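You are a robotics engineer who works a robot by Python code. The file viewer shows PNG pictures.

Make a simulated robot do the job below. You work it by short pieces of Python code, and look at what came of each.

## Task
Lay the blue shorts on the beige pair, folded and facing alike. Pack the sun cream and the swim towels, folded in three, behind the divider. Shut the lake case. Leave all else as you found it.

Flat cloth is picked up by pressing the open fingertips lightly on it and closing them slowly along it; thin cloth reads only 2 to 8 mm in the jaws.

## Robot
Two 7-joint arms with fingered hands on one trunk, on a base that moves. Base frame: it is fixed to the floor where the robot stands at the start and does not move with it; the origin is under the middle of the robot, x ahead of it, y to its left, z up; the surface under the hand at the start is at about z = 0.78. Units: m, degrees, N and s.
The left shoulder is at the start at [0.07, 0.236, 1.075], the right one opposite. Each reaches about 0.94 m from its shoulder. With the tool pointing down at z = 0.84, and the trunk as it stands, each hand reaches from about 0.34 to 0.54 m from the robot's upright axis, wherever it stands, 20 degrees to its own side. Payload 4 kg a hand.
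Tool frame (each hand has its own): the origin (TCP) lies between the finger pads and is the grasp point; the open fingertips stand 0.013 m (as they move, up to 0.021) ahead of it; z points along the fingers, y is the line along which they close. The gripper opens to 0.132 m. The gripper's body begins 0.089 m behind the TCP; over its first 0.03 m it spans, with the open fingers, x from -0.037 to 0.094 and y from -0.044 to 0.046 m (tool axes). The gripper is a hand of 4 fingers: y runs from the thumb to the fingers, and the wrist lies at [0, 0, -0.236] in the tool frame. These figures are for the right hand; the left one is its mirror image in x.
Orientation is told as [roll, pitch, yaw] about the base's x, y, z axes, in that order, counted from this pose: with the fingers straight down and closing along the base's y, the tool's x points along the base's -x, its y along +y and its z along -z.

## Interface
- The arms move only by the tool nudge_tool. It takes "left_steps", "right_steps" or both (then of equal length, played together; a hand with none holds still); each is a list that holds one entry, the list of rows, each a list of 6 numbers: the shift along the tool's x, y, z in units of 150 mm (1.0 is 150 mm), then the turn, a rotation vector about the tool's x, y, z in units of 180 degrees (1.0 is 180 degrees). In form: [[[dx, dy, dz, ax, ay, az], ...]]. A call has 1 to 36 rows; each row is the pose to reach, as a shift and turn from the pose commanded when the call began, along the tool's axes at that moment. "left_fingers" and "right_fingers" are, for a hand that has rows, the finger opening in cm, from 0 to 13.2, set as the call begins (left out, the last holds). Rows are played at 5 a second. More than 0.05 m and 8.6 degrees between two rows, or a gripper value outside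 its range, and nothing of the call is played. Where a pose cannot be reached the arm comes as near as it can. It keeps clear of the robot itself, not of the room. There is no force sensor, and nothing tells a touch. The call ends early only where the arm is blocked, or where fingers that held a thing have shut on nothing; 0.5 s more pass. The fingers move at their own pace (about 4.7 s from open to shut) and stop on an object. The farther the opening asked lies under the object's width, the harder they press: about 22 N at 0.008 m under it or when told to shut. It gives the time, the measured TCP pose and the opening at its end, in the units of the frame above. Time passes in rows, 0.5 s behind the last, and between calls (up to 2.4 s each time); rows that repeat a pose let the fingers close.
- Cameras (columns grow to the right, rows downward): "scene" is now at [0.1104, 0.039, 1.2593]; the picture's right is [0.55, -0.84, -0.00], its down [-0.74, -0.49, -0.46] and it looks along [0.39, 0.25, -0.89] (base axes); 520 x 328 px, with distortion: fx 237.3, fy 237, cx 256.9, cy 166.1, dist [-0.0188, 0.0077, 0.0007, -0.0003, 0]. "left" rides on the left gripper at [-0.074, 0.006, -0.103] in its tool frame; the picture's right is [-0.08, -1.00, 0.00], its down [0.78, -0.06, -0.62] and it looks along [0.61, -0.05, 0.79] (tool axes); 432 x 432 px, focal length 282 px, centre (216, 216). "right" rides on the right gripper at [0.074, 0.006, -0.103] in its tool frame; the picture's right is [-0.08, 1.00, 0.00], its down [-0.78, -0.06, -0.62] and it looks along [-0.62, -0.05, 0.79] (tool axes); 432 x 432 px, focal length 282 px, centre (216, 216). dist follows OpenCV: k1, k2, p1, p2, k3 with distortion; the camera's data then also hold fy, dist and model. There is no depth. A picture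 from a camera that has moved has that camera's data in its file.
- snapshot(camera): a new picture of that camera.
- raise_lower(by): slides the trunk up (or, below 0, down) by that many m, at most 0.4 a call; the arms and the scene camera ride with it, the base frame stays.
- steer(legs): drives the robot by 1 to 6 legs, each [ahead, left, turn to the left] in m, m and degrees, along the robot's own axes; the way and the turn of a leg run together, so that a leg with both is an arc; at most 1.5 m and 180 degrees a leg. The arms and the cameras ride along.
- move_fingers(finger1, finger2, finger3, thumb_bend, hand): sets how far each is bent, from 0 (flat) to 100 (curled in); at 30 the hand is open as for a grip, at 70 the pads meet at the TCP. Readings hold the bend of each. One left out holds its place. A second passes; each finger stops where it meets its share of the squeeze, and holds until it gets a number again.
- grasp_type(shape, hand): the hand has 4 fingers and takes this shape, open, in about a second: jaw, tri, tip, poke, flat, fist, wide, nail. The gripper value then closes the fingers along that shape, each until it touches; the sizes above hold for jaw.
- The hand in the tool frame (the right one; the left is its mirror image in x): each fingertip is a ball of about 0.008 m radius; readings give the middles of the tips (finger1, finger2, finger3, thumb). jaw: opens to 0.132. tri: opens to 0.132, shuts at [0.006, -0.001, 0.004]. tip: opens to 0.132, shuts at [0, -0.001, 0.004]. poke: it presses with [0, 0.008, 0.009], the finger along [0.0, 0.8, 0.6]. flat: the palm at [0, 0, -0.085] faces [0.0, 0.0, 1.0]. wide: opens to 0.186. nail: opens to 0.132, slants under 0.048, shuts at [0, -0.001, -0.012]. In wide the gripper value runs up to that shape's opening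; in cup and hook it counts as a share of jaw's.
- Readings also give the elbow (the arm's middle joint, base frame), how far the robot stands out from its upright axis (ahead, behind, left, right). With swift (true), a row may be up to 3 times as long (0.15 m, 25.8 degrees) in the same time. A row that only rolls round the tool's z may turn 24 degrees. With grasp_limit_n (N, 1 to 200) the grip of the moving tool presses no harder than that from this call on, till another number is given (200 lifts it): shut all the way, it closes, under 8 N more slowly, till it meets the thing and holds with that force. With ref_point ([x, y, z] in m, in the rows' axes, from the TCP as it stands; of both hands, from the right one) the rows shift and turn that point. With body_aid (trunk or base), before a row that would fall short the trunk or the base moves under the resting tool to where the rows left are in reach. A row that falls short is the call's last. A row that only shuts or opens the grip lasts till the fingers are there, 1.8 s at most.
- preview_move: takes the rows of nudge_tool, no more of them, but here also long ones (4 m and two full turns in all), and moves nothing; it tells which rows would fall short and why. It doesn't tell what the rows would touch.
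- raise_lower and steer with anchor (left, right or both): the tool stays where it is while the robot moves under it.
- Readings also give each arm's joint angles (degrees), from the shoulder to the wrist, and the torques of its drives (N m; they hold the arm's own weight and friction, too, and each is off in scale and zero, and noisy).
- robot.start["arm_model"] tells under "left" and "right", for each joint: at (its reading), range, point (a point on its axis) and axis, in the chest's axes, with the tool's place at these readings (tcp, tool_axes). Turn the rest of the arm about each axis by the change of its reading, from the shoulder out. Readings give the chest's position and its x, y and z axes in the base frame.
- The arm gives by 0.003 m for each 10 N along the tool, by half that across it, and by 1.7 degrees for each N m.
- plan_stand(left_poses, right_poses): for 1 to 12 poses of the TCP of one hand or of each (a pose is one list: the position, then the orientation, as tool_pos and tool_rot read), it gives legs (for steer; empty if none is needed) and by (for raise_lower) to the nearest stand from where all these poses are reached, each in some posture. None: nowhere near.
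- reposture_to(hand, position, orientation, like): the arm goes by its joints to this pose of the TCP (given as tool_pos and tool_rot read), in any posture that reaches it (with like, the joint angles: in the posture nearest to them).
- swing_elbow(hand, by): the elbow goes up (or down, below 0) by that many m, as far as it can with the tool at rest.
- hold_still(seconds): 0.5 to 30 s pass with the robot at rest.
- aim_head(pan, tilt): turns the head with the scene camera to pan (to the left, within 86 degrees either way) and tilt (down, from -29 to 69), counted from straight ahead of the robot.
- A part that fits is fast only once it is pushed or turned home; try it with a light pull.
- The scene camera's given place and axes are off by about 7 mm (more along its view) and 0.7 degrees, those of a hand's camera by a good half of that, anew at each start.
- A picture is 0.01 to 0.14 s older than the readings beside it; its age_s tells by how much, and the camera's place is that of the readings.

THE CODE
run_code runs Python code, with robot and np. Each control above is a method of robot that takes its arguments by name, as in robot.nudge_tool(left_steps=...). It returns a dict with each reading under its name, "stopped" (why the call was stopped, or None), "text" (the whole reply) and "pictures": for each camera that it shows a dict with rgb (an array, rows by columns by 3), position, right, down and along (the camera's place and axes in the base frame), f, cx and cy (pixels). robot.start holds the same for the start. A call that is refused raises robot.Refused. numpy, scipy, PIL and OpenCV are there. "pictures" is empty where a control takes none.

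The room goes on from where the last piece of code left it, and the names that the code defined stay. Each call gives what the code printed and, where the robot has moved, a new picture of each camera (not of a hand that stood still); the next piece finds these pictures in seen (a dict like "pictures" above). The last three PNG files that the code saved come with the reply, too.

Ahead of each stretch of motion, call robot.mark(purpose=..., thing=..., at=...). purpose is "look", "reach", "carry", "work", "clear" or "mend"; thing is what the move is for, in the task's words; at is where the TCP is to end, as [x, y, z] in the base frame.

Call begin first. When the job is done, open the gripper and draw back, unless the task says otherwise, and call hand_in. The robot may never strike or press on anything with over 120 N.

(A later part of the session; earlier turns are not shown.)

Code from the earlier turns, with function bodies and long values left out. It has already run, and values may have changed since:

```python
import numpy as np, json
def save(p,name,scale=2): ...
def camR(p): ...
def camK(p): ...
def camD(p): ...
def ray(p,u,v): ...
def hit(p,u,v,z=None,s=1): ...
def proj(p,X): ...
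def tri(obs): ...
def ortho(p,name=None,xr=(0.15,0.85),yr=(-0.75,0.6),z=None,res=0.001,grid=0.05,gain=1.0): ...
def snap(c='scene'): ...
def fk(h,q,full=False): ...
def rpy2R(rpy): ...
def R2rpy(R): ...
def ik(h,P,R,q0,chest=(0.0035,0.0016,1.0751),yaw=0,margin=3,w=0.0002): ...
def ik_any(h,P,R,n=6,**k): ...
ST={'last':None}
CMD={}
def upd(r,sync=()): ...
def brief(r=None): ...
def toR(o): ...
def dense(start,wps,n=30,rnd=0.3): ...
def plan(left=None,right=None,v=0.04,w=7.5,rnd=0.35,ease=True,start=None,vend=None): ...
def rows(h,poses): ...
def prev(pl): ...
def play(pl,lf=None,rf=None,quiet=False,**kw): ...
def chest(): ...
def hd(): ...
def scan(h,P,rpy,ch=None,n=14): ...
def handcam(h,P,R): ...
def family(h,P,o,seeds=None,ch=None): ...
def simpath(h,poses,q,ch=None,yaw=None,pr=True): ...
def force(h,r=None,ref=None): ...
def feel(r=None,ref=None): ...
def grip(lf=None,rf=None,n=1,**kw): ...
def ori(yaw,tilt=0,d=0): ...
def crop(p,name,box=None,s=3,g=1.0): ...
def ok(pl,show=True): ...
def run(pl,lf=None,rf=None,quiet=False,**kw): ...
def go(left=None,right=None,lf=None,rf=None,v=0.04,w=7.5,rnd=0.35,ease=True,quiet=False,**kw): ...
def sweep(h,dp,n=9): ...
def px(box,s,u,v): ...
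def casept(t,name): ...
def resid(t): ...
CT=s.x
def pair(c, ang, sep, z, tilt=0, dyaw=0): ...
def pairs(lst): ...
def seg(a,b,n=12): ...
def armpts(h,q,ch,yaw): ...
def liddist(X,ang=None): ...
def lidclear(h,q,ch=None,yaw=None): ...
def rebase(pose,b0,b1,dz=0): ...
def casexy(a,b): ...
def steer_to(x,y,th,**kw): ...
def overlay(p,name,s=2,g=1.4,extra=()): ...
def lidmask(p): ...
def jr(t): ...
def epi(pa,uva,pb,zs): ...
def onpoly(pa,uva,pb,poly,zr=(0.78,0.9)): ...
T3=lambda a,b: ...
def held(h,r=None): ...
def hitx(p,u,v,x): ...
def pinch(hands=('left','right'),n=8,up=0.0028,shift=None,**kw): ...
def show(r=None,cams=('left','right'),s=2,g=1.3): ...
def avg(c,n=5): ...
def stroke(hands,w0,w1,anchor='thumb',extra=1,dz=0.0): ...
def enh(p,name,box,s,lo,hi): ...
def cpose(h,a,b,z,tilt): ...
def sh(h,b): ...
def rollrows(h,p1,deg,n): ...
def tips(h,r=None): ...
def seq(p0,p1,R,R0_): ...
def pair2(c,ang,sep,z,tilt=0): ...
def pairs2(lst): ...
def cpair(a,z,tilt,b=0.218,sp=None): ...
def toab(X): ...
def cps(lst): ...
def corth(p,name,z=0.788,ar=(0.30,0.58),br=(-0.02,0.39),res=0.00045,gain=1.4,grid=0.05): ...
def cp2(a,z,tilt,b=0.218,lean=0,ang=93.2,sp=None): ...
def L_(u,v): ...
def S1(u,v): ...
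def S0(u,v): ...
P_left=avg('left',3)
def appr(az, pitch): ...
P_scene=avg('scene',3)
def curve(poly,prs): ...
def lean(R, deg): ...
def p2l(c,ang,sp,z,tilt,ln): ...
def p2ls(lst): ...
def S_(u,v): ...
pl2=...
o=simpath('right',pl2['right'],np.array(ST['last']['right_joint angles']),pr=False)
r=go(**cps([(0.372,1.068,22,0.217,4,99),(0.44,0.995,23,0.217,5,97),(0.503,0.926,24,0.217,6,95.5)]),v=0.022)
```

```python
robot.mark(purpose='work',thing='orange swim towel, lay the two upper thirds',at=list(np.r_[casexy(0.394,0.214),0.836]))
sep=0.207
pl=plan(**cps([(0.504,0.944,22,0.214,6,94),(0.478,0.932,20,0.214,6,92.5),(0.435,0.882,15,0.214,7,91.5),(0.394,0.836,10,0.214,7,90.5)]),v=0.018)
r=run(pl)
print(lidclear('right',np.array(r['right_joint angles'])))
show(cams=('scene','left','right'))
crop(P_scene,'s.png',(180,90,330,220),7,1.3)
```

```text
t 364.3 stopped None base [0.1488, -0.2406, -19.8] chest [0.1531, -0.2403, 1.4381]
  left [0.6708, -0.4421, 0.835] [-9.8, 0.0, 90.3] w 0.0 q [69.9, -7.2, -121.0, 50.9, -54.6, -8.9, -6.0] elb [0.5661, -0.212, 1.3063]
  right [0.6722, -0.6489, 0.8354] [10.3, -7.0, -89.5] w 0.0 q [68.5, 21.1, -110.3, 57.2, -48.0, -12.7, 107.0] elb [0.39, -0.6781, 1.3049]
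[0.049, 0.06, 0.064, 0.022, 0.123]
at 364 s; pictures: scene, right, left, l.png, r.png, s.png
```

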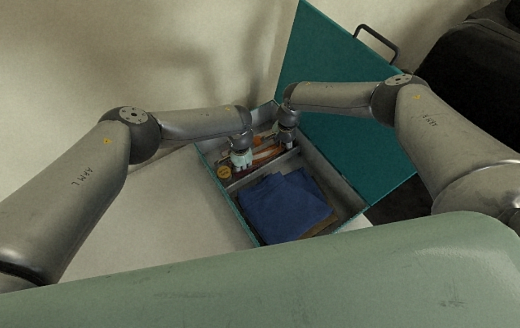

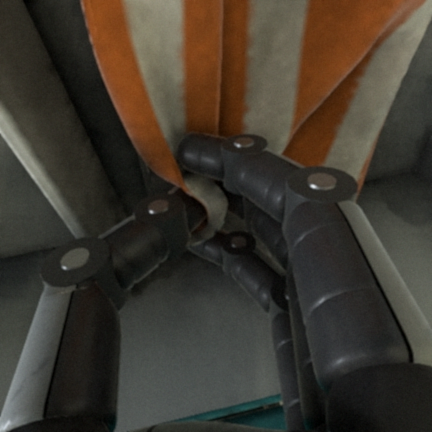

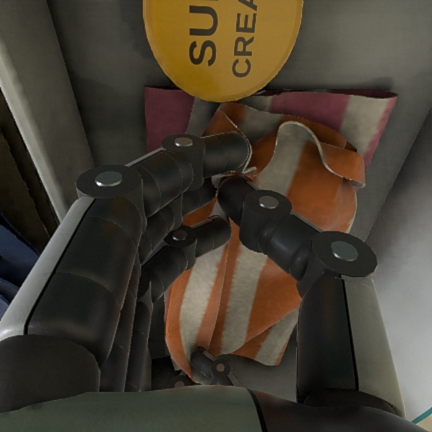

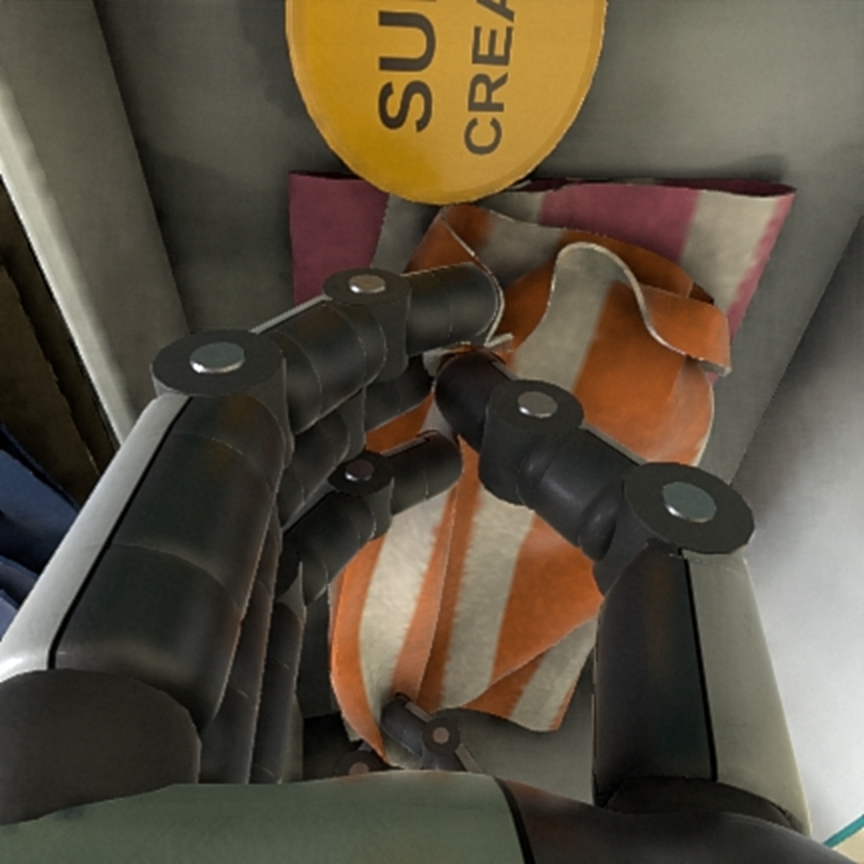

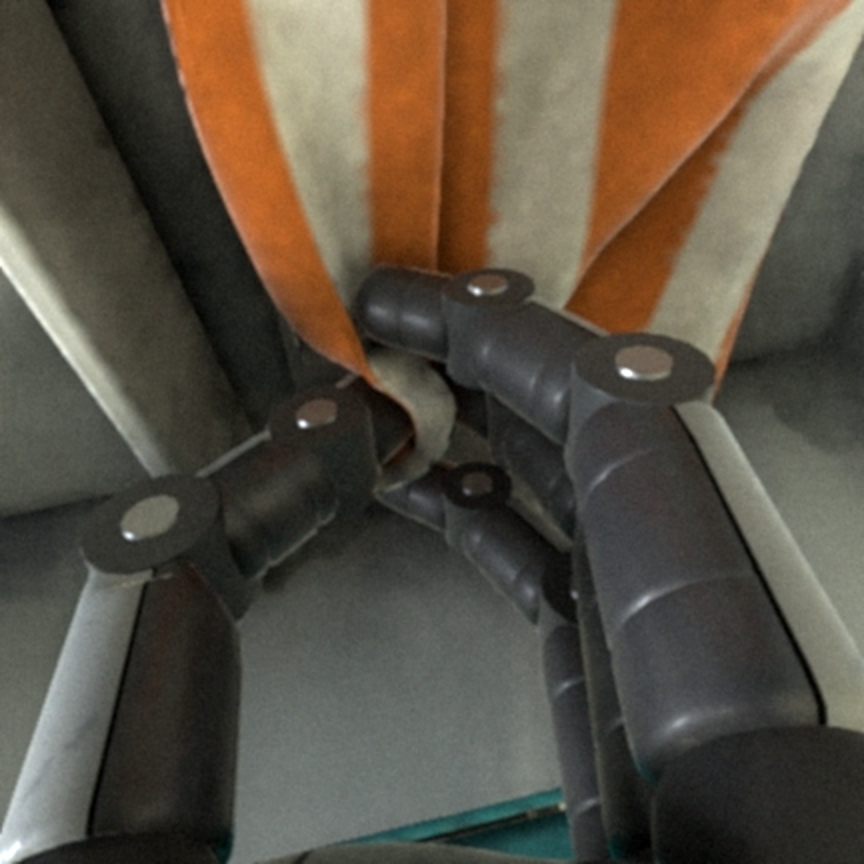

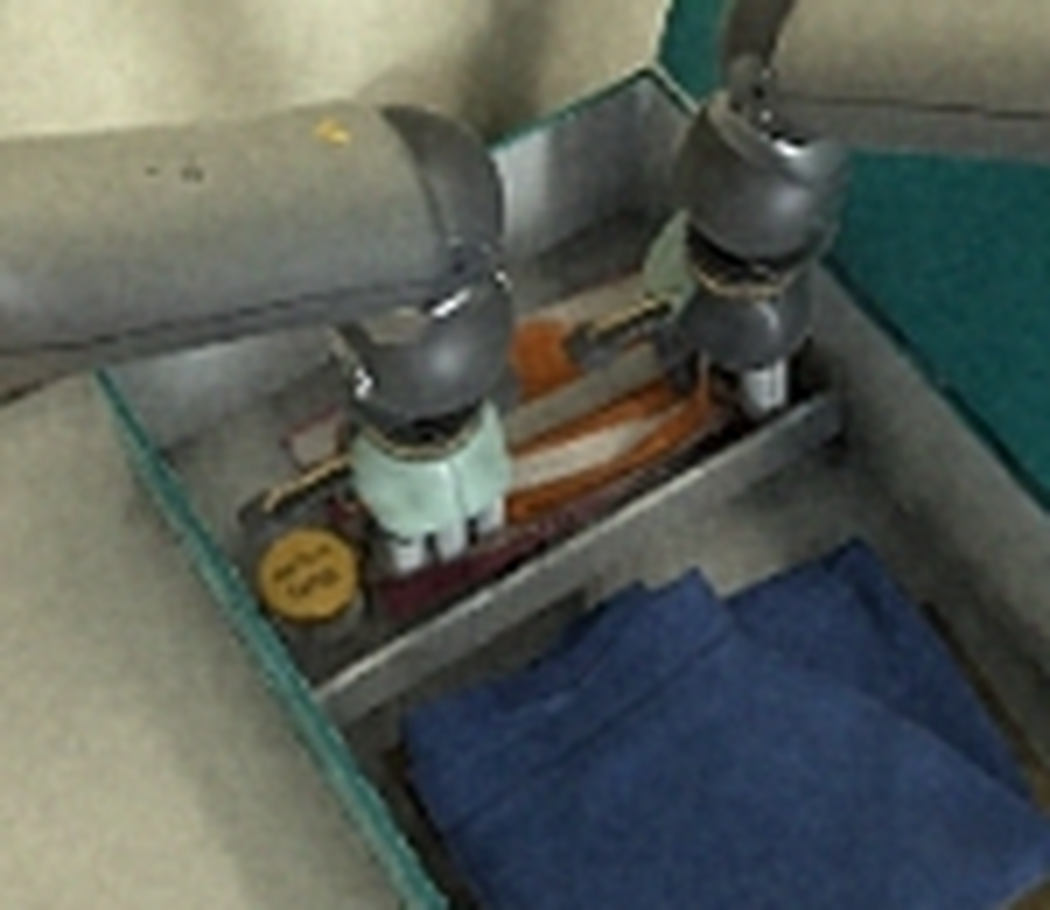

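```python
robot.mark(purpose='clear',thing='orange swim towel',at=list(np.r_[casexy(0.375,0.213),0.885]))
pl=cps([(0.390,0.837,11,0.213,7,91.5),(0.386,0.840,12,0.213,7,92),(0.383,0.843,12,0.213,7,92),(0.381,0.847,12,0.213,7,92),(0.380,0.851,12,0.213,7,92),(0.379,0.856,12,0.213,7,92),(0.378,0.863,12,0.213,7,92),(0.377,0.874,12,0.213,7,92),(0.377,0.888,12,0.213,7,92)])
r=run(pl,4.0,4.0)
show(cams=('scene','left','right'))
corth(P_left,'s.png',z=0.802,gain=1.3)
```

```text
t 367.2 stopped None base [0.1488, -0.2406, -19.8] chest [0.1531, -0.2403, 1.438]
  left [0.6515, -0.4421, 0.8878] [-11.9, 0.2, 92.0] w 0.0394 q [75.3, -3.2, -116.4, 66.2, -61.5, -15.7, 3.9] elb [0.5879, -0.196, 1.337]
  right [0.6578, -0.6488, 0.8879] [12.1, -6.9, -88.1] w 0.0398 q [73.0, 29.6, -107.8, 73.2, -51.6, -17.8, 109.7] elb [0.3669, -0.721, 1.337]
at 367 s; pictures: scene, right, left, l.png, r.png, s.png
```

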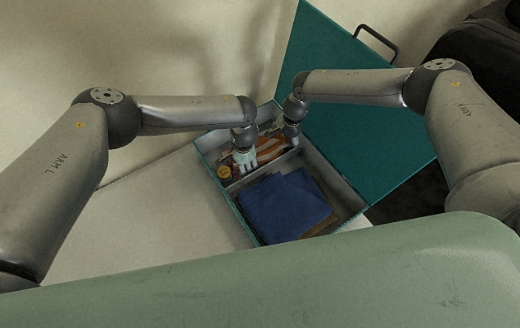

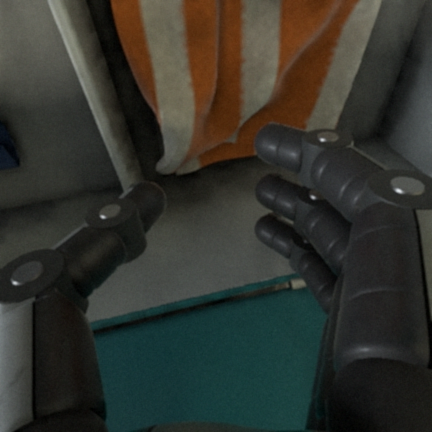

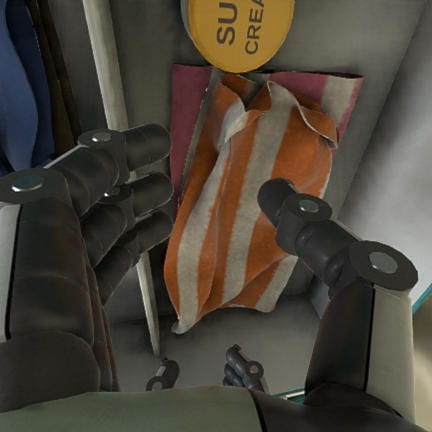

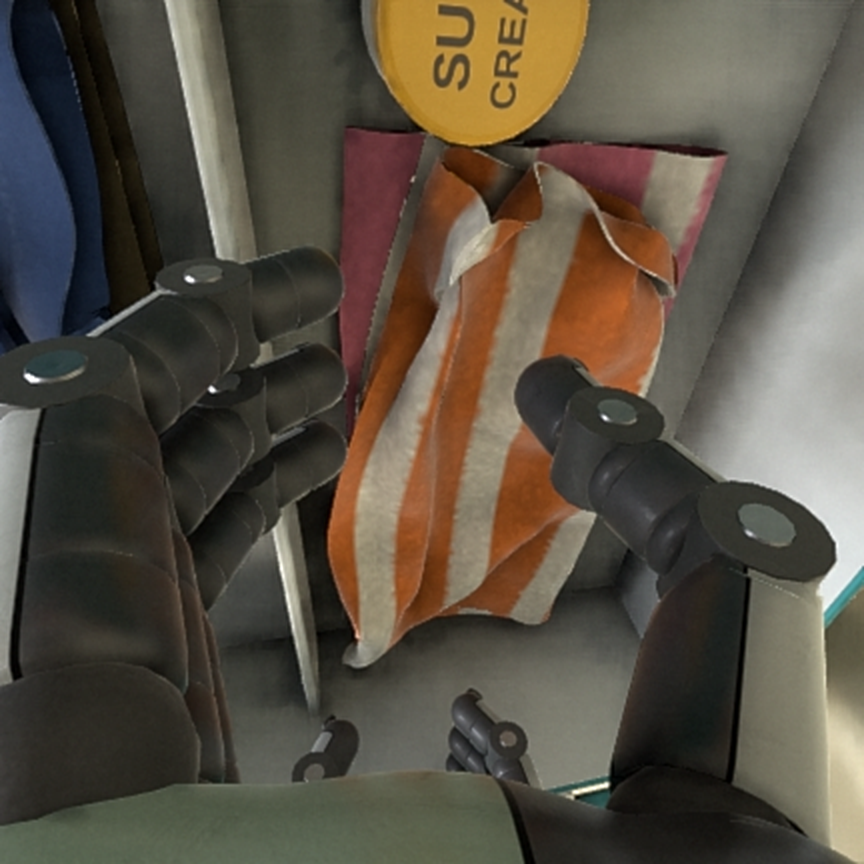

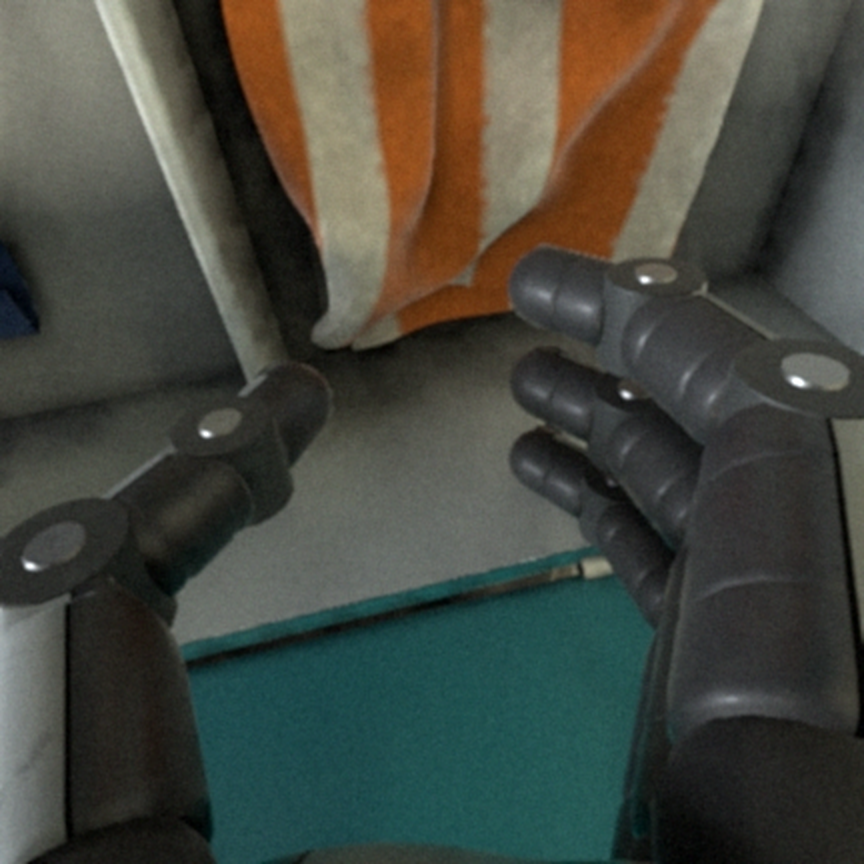

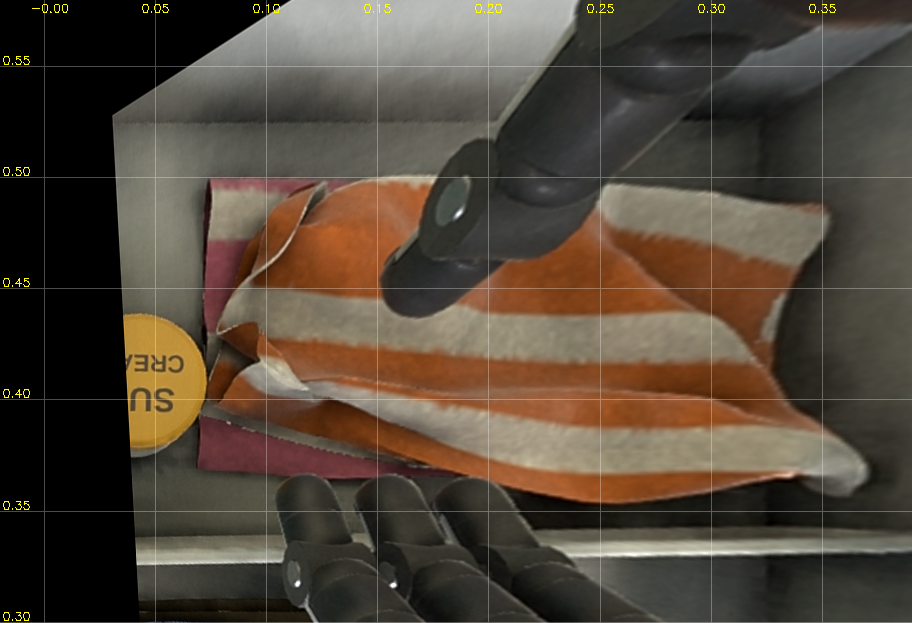

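```python
robot.mark(purpose='mend',thing='orange swim towel, smooth its left end',at=list(np.r_[casexy(0.385,0.12),0.826]))
def cl_(a,b,z,tilt=4,yaw=93.2): return (np.r_[casexy(a,b),z],ori(yaw,tilt,3.2))
pl=plan(left=[cl_(0.42,0.122,0.875,8),cl_(0.447,0.127,0.85,6),cl_(0.44,0.126,0.827,4),cl_(0.386,0.121,0.826,2),cl_(0.388,0.121,0.86,6)],v=0.014,rnd=0.3)
print(len(pl['left']))
r=run(pl,1.2,None); feel(r)
show(cams=('scene','left'))
corth(P_left,'s.png',z=0.802,gain=1.3)
```

```text
15
t 372.2 stopped None base [0.1488, -0.2406, -19.8] chest [0.1529, -0.2402, 1.4382]
  left [0.6608, -0.4533, 0.8597] [-6.2, 0.0, 93.0] w 0.0109 q [41.8, -4.5, -47.7, 48.4, -63.6, -66.1, -53.2] elb [0.5071, -0.1699, 1.1959]
  right [0.6578, -0.6488, 0.8878] [12.1, -6.9, -88.1] w 0.0398 q [73.0, 29.6, -107.8, 73.1, -51.6, -17.8, 109.7] elb [0.3669, -0.721, 1.337]
  left dev mm [ 0.9 -0.3 -0.3] w 0.0109 bend [66.0, 66.0, 67.0, 67.0] tipz [0.005, 0.0054, 0.0048, 0.0039] tq [18.08, -6.11, 3.07, 5.14, 0.13, -0.21, 0.07] F [ -4.9   0.3 -27.6]
  right dev mm [ 0.2  0.1 -0.2] w 0.0398 bend [58.0, 58.0, 58.0, 58.0] tipz [0.0046, 0.0048, 0.0044, 0.0033] tq [16.52, 2.49, 7.6, 0.53, 0.26, -0.23, 0.2] F [  6.6   3.6 -36.6]
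at 372 s; pictures: scene, left, l.png, s.png
```

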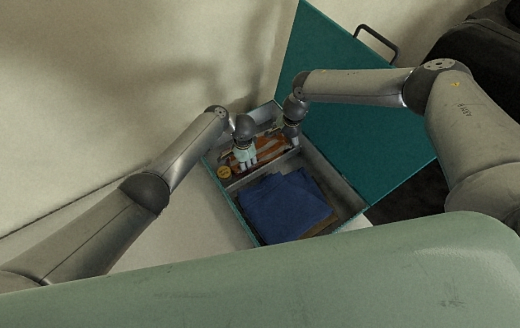

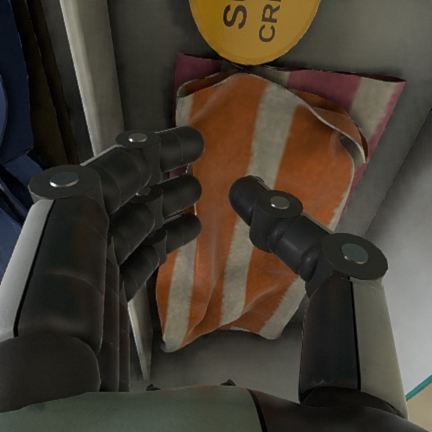

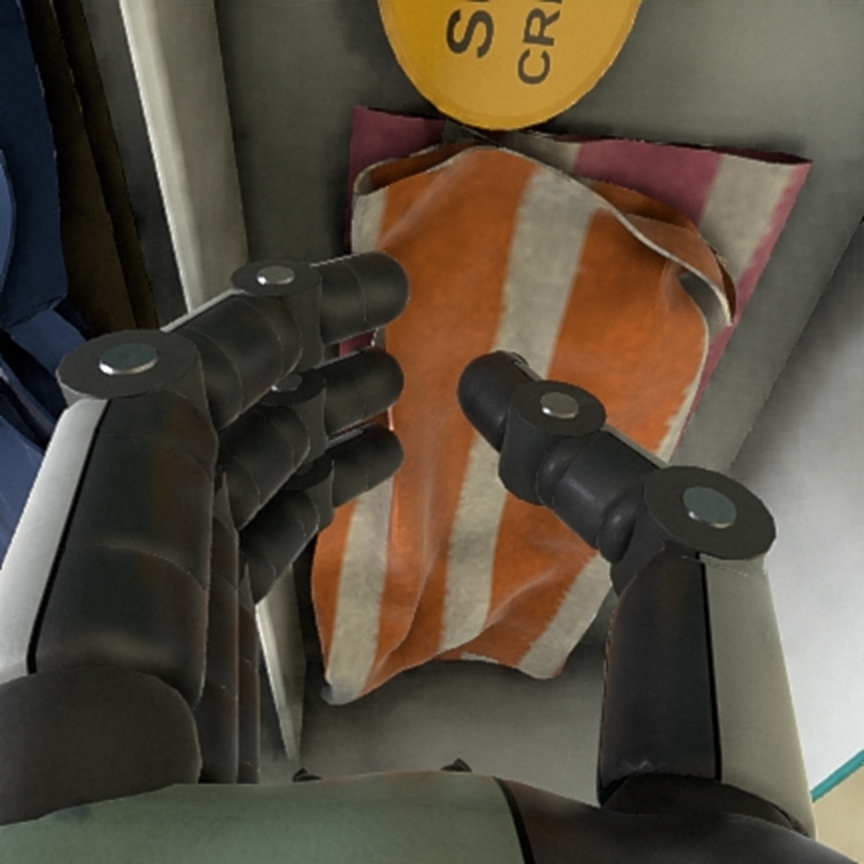

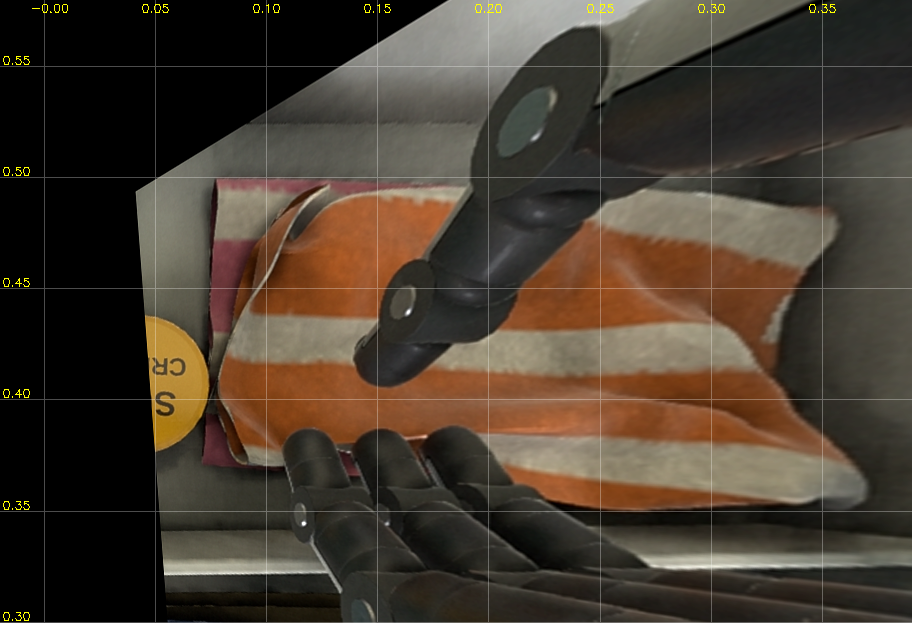

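```python
pl=plan(left=[cl_(0.43,0.15,0.86,9),cl_(0.468,0.168,0.845,11),cl_(0.47,0.16,0.826,11),cl_(0.474,0.098,0.823,11),cl_(0.465,0.10,0.875,12)],v=0.016,rnd=0.3)
print(len(pl['left']))
r=run(pl); feel(r)
show(cams=('scene','left'))
corth(P_left,'s.png',z=0.802,gain=1.3)
```

```text
15
PREVIEW 15 rows: left hand would fall short: row 6, 7, 8 (row 6: the arm would meet the robot's body; short by 0.004 m and 0.0 degrees; another posture of the arm reaches the last pose; with body_aid the robot looks for a place from which the rows are in reach)
Traceback (most recent call last):
  File "code164", line 3, in <module>
    r=run(pl); feel(r)
  File "code32", line 9, in run
    if not ok(pl): raise RuntimeError('not in reach')
                   ^^^^^^^^^^^^^^^^^^^^^^^^^^^^^^^^^^
RuntimeError: not in reach
at 372 s; pictures: scene
```

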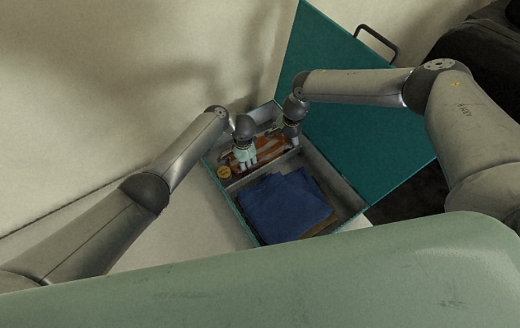

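```python
pr,Rr_=CMD['right']; up=np.r_[casexy(0.33,0.30),0.975]
pl=plan(left=[cl_(0.43,0.14,0.86,9),cl_(0.468,0.163,0.845,12),cl_(0.47,0.157,0.826,12),cl_(0.474,0.098,0.823,12),cl_(0.465,0.10,0.875,12)],
        right=[(pr+(up-pr)*0.6,None),(pr+(up-pr)*0.9,None),(pr+(up-pr)*0.94,None),(pr+(up-pr)*0.98,None),(up,lean(ori(-87,16,3),7))],v=0.016,rnd=0.3)
print(len(pl['left']),ok(pl))
o=simpath('right',pl['right'],np.array(ST['last']['right_joint angles']),pr=False); print([min(lidclear('right',x[0])[:3]) for x in o])
```

```text
PREVIEW 16 rows: left hand would fall short: row 8 (row 8: the arm would meet the robot's body; short by 0.009 m and 0.0 degrees; another posture of the arm reaches the last pose; with body_aid the robot looks for a place from which the rows are in reach)
16 False
[0.036, 0.038, 0.041, 0.045, 0.048, 0.051, 0.054, 0.056, 0.057, 0.057, 0.058, 0.058, 0.049, 0.039, 0.03, 0.024]
at 372 s; pictures: scene
```

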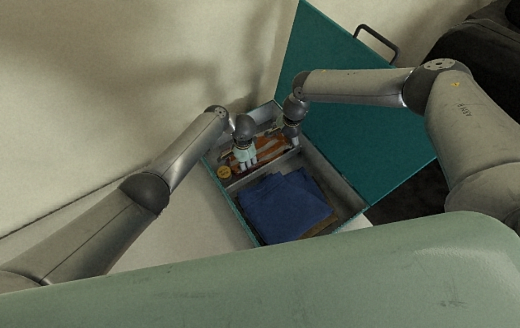

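```python
def cl2(a,b,z,tilt,ln): 
    p,R=cl_(a,b,z,tilt); return (p,lean(R,-ln))
up=np.r_[casexy(0.365,0.295),0.965]
pl=plan(left=[cl2(0.43,0.14,0.86,10,3),cl2(0.468,0.16,0.845,15,7),cl2(0.47,0.154,0.828,15,7),cl2(0.474,0.098,0.825,14,5),cl2(0.465,0.10,0.875,14,3)],
        right=[(pr+(up-pr)*0.6,None),(pr+(up-pr)*0.9,None),(pr+(up-pr)*0.94,None),(pr+(up-pr)*0.98,None),(up,lean(ori(-87,12,3),7))],v=0.016,rnd=0.3)
o=simpath('right',pl['right'],np.array(ST['last']['right_joint angles']),pr=False); print([min(lidclear('right',x[0])[:3]) for x in o])
r=run(pl); feel(r)
show(cams=('scene','left'))
corth(P_left,'l.png',z=0.802,gain=1.3); corth(P_scene,'s.png',z=0.802,gain=1.5)
```

```text
[0.037, 0.04, 0.045, 0.049, 0.051, 0.054, 0.057, 0.058, 0.058, 0.058, 0.059, 0.055, 0.045, 0.034, 0.028]
t 375.6 stopped None base [0.1488, -0.2406, -19.8] chest [0.1527, -0.2404, 1.4374]
  left [0.736, -0.4276, 0.8751] [-14.2, 3.3, 93.0] w 0.0109 q [44.6, 3.5, -53.3, 54.3, -56.4, -60.8, -56.6] elb [0.535, -0.1299, 1.2032]
  right [0.6467, -0.6281, 0.9653] [11.9, 7.1, -87.2] w 0.0398 q [78.4, 38.9, -102.1, 83.0, -55.9, -4.5, 110.6] elb [0.3339, -0.761, 1.3729]
  left dev mm [0.4 0.1 0.1] w 0.0109 bend [66.0, 66.0, 67.0, 67.0] tipz [0.005, 0.0054, 0.0048, 0.0039] tq [18.94, -3.62, 4.83, 4.92, 0.33, -0.22, 0.07] F [ -5.6  -0.7 -26. ]
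  right dev mm [ 0.1 -0.1  0.3] w 0.0398 bend [58.0, 58.0, 58.0, 58.0] tipz [0.0046, 0.0048, 0.0044, 0.0033] tq [16.2, 2.67, 9.63, 0.59, 0.64, -0.02, 0.07] F [  4.1   5.1 -34.1]
at 376 s; pictures: scene, right, left, l.png, s.png
```

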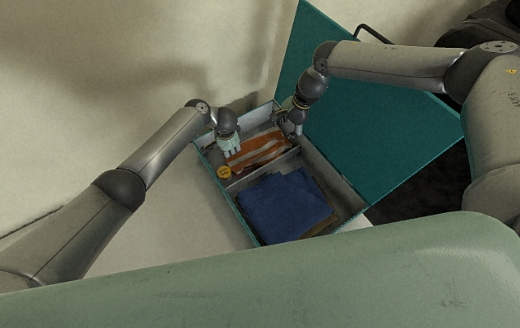

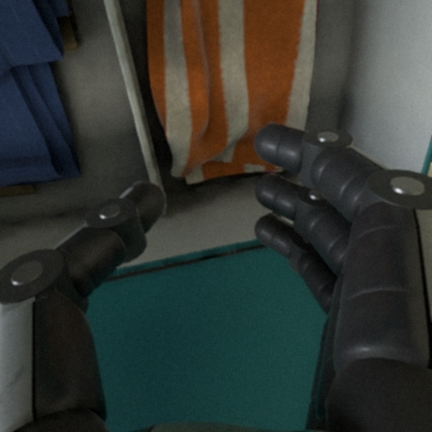

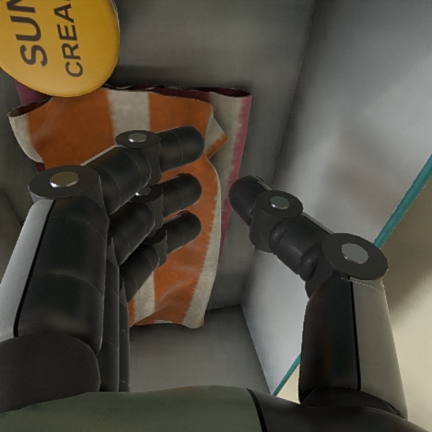

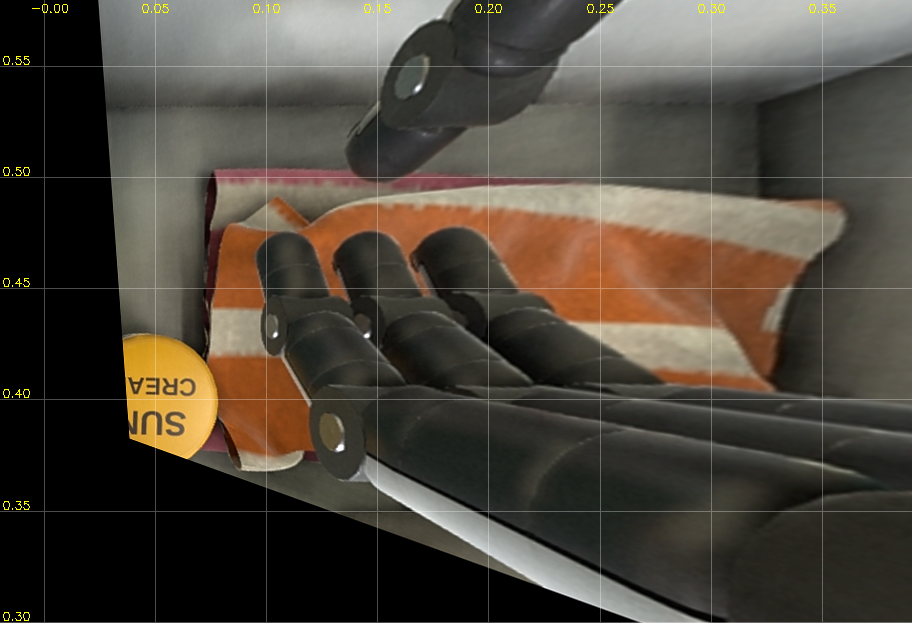

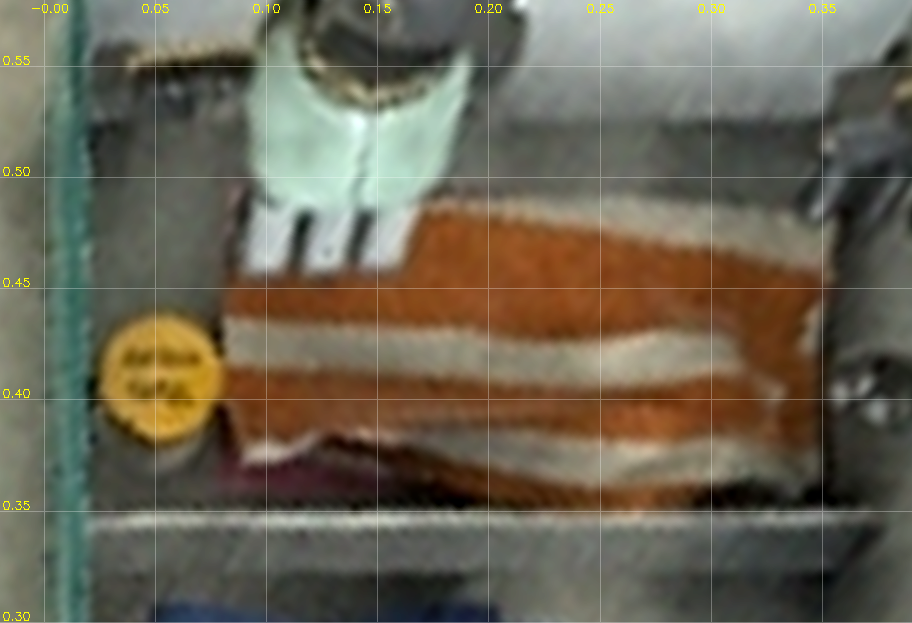

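```python
P_right=avg('right',4); P_scene=avg('scene',6)
crop(P_right,'r.png',(110,0,350,215),4,1.5); corth(P_right,'r2.png',z=0.805,gain=1.6,br=(0.15,0.39),res=0.0003)
crop(P_scene,'s.png',(205,110,310,195),10,1.5)
```

```text
at 376 s; pictures: r.png, r2.png, s.png
```

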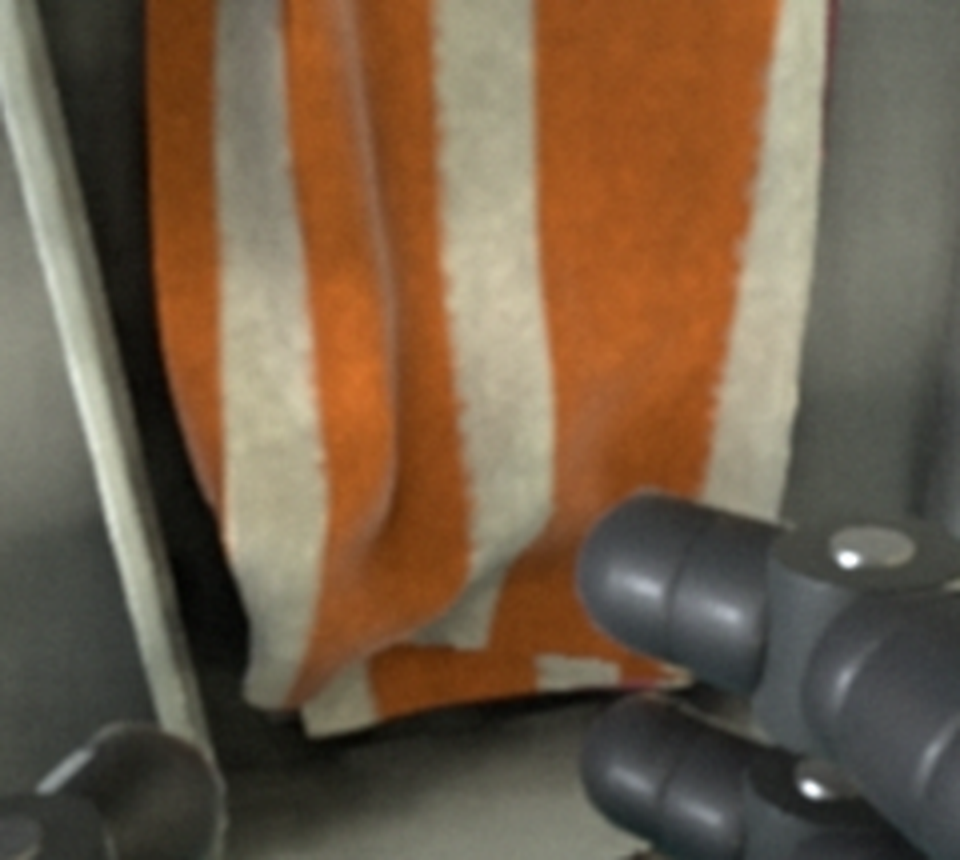

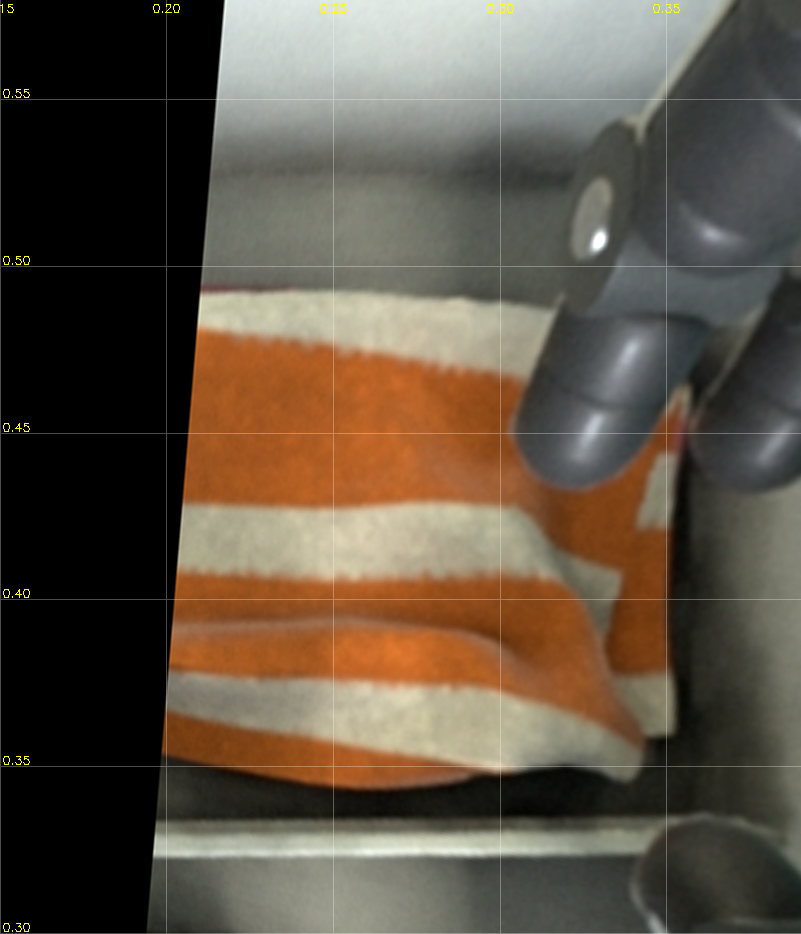

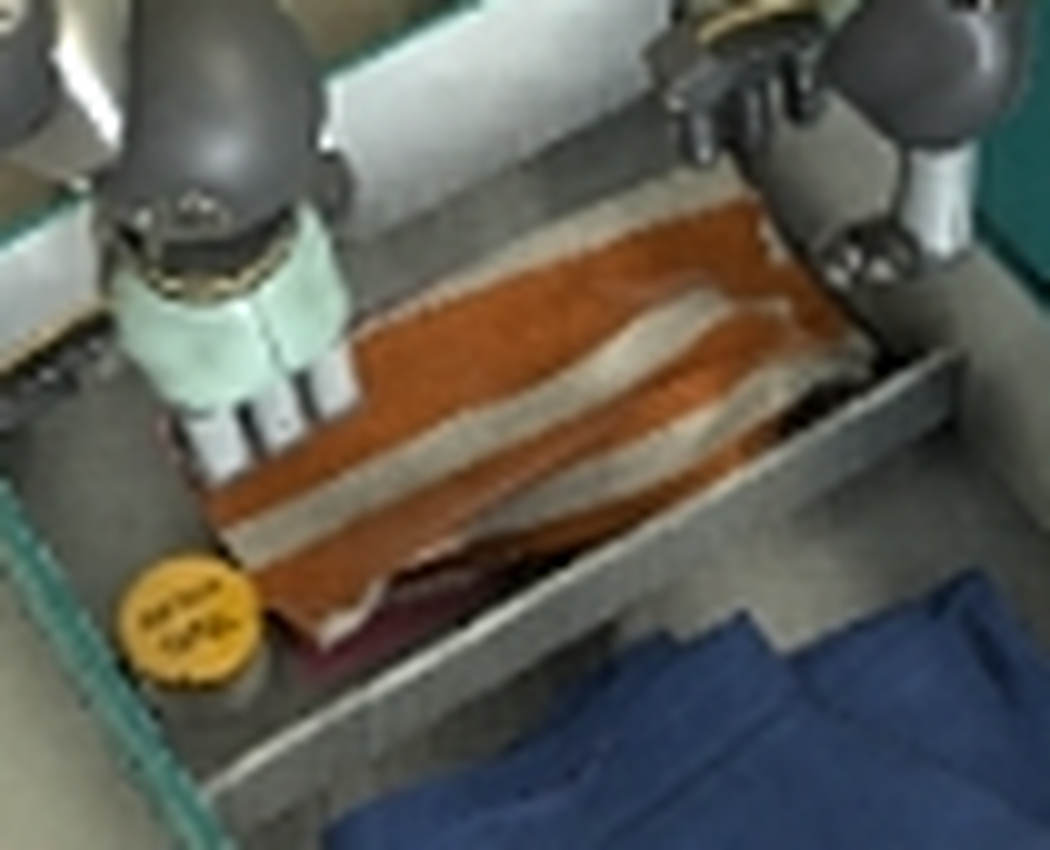

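```python
from scipy import ndimage as ndi
def redness(p):
    im=p['rgb'].astype(np.float32)+1; return (im[...,0]-im[...,2])/im.sum(2)
def samp(p,img,X):
    uv=proj(p,X.reshape(-1,3)); return ndi.map_coordinates(img,[uv[:,1],uv[:,0]],order=1,mode='constant',cval=np.nan).reshape(X.shape[:-1])
def cw(A,B,Z): return np.array([CT[0],CT[1],0])+A[...,None]*casept(CT,'ex')+B[...,None]*casept(CT,'ey')+Z[...,None]*np.array([0,0,1.])
i1=redness(P_scene); i2=ndi.gaussian_filter(redness(P_right),2.5)
print('b   | height of band2, band3, band4 edge')
for b in (0.22,0.24,0.26,0.28,0.30,0.315):
    out=[]
    for a0 in (0.366,0.417,0.478):
        best=[]
        for z in np.arange(0.775,0.86,0.001):
            A,B=np.meshgrid(np.arange(-0.02,0.0201,0.001),np.arange(-0.005,0.0051,0.002))
            # keep the patch on the right camera's ray
            X0=cw(np.array(a0),np.array(b),np.array(0.805)); o=np.array(P_right['position']); X0=o+(X0-o)*(z-o[2])/(0.805-o[2]); ab=toab(X0)
            X=cw(A+ab[0],B+ab[1],A*0+z); u=samp(P_scene,i1,X); v=samp(P_right,i2,X)
            if np.isnan(v).any(): continue
            best.append((np.corrcoef(u.ravel(),v.ravel())[0,1],z))
        out.append((round(max(best)[1],3),round(max(best)[0],2)) if best else None)
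    print(b,out)
# reference: the divider top (true z 0.833) by the same two cameras
print(toab(tri([(P_scene,205+700.5/10-.5,110+505.5/10-.5),(P_right,110+80.5/4-.5,300.5/4-.5)])[0]))
pp=np.array([[205+(u+.5)/10-.5,110+(v+.5)/10-.5] for u,v in np.linspace((215,790),(950,355),200)])
best=min((tri([(P_scene,q[0],q[1]),(P_right,110+85.5/4-.5,400.5/4-.5)]) for q in pp),key=lambda t:t[1][0]); print('divider top',toab(best[0]))
```

```text
b   | height of band2, band3, band4 edge
0.22 [(np.float64(0.81), np.float64(0.85)), (np.float64(0.793), np.float64(0.98)), (np.float64(0.798), np.float64(0.99))]
0.24 [(np.float64(0.813), np.float64(0.95)), (np.float64(0.792), np.float64(0.98)), (np.float64(0.791), np.float64(0.99))]
0.26 [(np.float64(0.817), np.float64(0.98)), (np.float64(0.798), np.float64(0.99)), (np.float64(0.789), np.float64(0.99))]
0.28 [(np.float64(0.822), np.float64(0.97)), (np.float64(0.805), np.float64(0.97)), (np.float64(0.789), np.float64(1.0))]
0.3 [(np.float64(0.84), np.float64(0.92)), (np.float64(0.811), np.float64(0.99)), (np.float64(0.792), np.float64(0.99))]
0.315 [(np.float64(0.833), np.float64(0.94)), (np.float64(0.8), np.float64(0.68)), (np.float64(0.851), np.float64(-0.13))]
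[0.3329 0.2418 0.8241]
divider top [0.3285 0.2608 0.8418]
at 376 s; pictures: none, as the robot has not moved
```

```python
PR_a=P_right; PL_a=P_left; PS_a=P_scene
robot.mark(purpose='mend',thing='orange swim towel, take its near fold again',at=list(np.r_[casexy(0.392,0.21),0.875]))
def cr_(a,b,z,tilt=4,ln=0): return (np.r_[casexy(a,b),z],lean(ori(-86.8,tilt,3.2),-ln))
pl=plan(left=[cl_(0.43,0.112,0.882,8),cl_(0.397,0.124,0.875,2)],right=[cr_(0.38,0.297,0.915,7,0),cr_(0.392,0.298,0.878,1,3)],v=0.025)
o=simpath('right',pl['right'],np.array(ST['last']['right_joint angles']),pr=False); print([min(lidclear('right',x[0])) for x in o])
r=run(pl,3.0,3.0)
P_left=avg('left',3);P_right=avg('right',3)
crop(P_left,'l.png',None,2,1.4); crop(P_right,'r.png',None,2,1.6)
```

```text
[0.036, 0.045, 0.045, 0.043, 0.042]
t 377.1 stopped None base [0.1488, -0.2406, -19.8] chest [0.1533, -0.2398, 1.4375]
  left [0.6694, -0.4556, 0.8743] [-2.2, -0.2, 93.4] w 0.0286 q [45.9, -6.6, -43.9, 41.6, -68.6, -64.1, -52.6] elb [0.519, -0.186, 1.2159]
  right [0.6751, -0.6288, 0.8782] [0.9, -3.1, -86.9] w 0.0299 q [72.8, 15.1, -108.6, 48.9, -61.5, -1.5, 104.0] elb [0.4189, -0.65, 1.3271]
at 377 s; pictures: scene, right, left, l.png, r.png
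```

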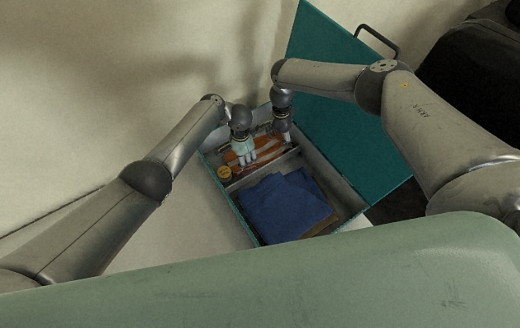

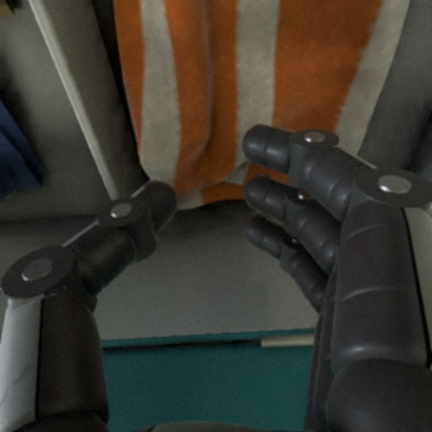

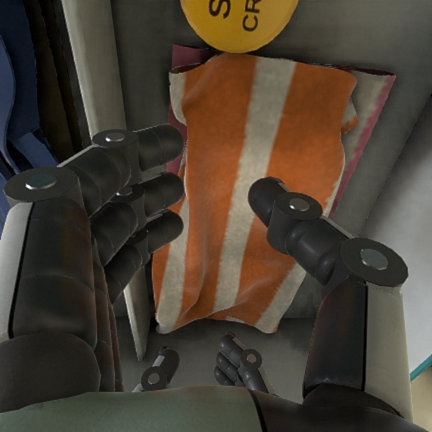

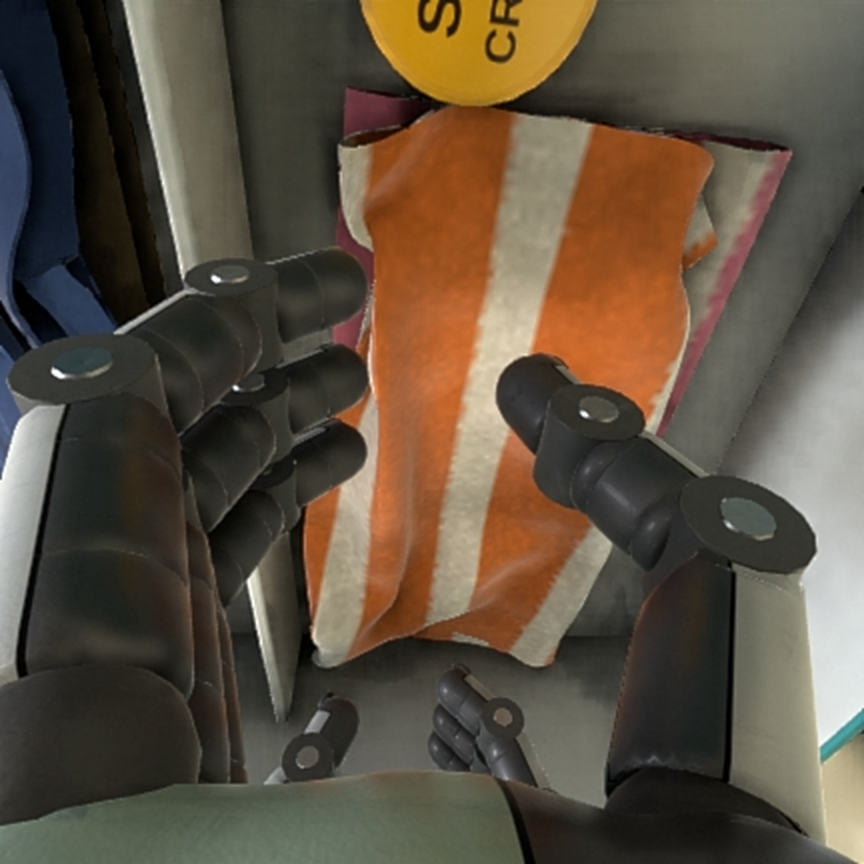

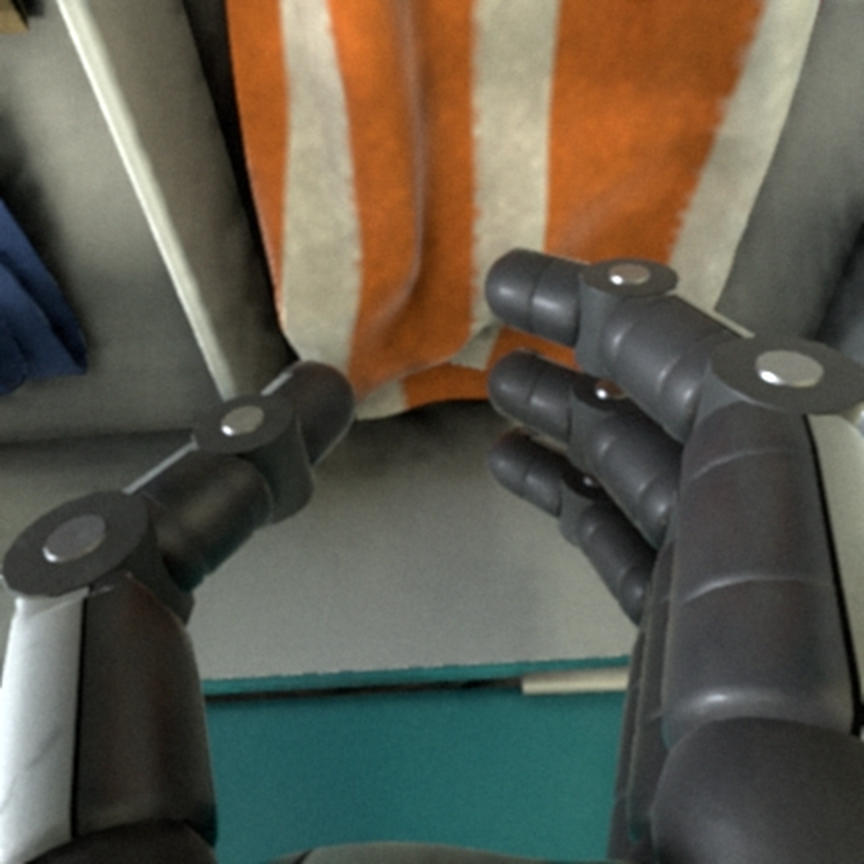

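```python
show()
print(ST['last']['text'][:1500] if isinstance(ST['last'],dict) else ST['last'])
```

```text
clock: 377.1
left_tool_pos: [0.6694, -0.4556, 0.8743]
left_tool_rot: [-2.2, -0.2, 93.4]
left_width: 0.0286
left_shape: jaw
left_bend: [61.0, 61.0, 61.0, 61.0]
left_fingertips: [[-0.0221, 0.0227, 0.0055], [0.0002, 0.0224, 0.0054], [0.0233, 0.0227, 0.0061], [0.0001, -0.0244, 0.0047]]
left_joint angles: [45.9, -6.6, -43.9, 41.6, -68.6, -64.1, -52.6]
left_joint torques: [19.09, -6.1, 2.75, 5.09, 0.03, -0.18, 0.02]
left_elbow: [0.519, -0.186, 1.2159]
right_tool_pos: [0.6751, -0.6288, 0.8782]
right_tool_rot: [0.9, -3.1, -86.9]
right_width: 0.0299
right_shape: jaw
right_bend: [61.0, 61.0, 61.0, 61.0]
right_fingertips: [[0.0224, 0.0228, 0.0053], [-0.0001, 0.023, 0.0041], [-0.0234, 0.0225, 0.0047], [-0.0002, -0.0238, 0.0025]]
right_joint angles: [72.8, 15.1, -108.6, 48.9, -61.5, -1.5, 104.0]
right_joint torques: [18.37, 2.05, 6.26, -1.34, -0.23, -0.11, 0.02]
right_elbow: [0.4189, -0.65, 1.3271]
left joints allow a turn about the tool's z of: [190.0, -120.0]
right joints allow a turn about the tool's z of: [240.0, -300.0]
trunk travel left (down, up): [-0.918, 0.022]
robot x, y, heading: [0.1488, -0.2406, -19.8]
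stands out: [0.69, 0.29, 0.3, 0.38]
chest position: [0.1533, -0.2398, 1.4375]
chest axes: [[0.9409, -0.3386, -0.0043], [0.3386, 0.9409, 0.0006], [0.0039, -0.0021, 1.0]]
head pan, tilt: [-10.1, 62.0]
at 377 s; pictures: l.png, r.png
```

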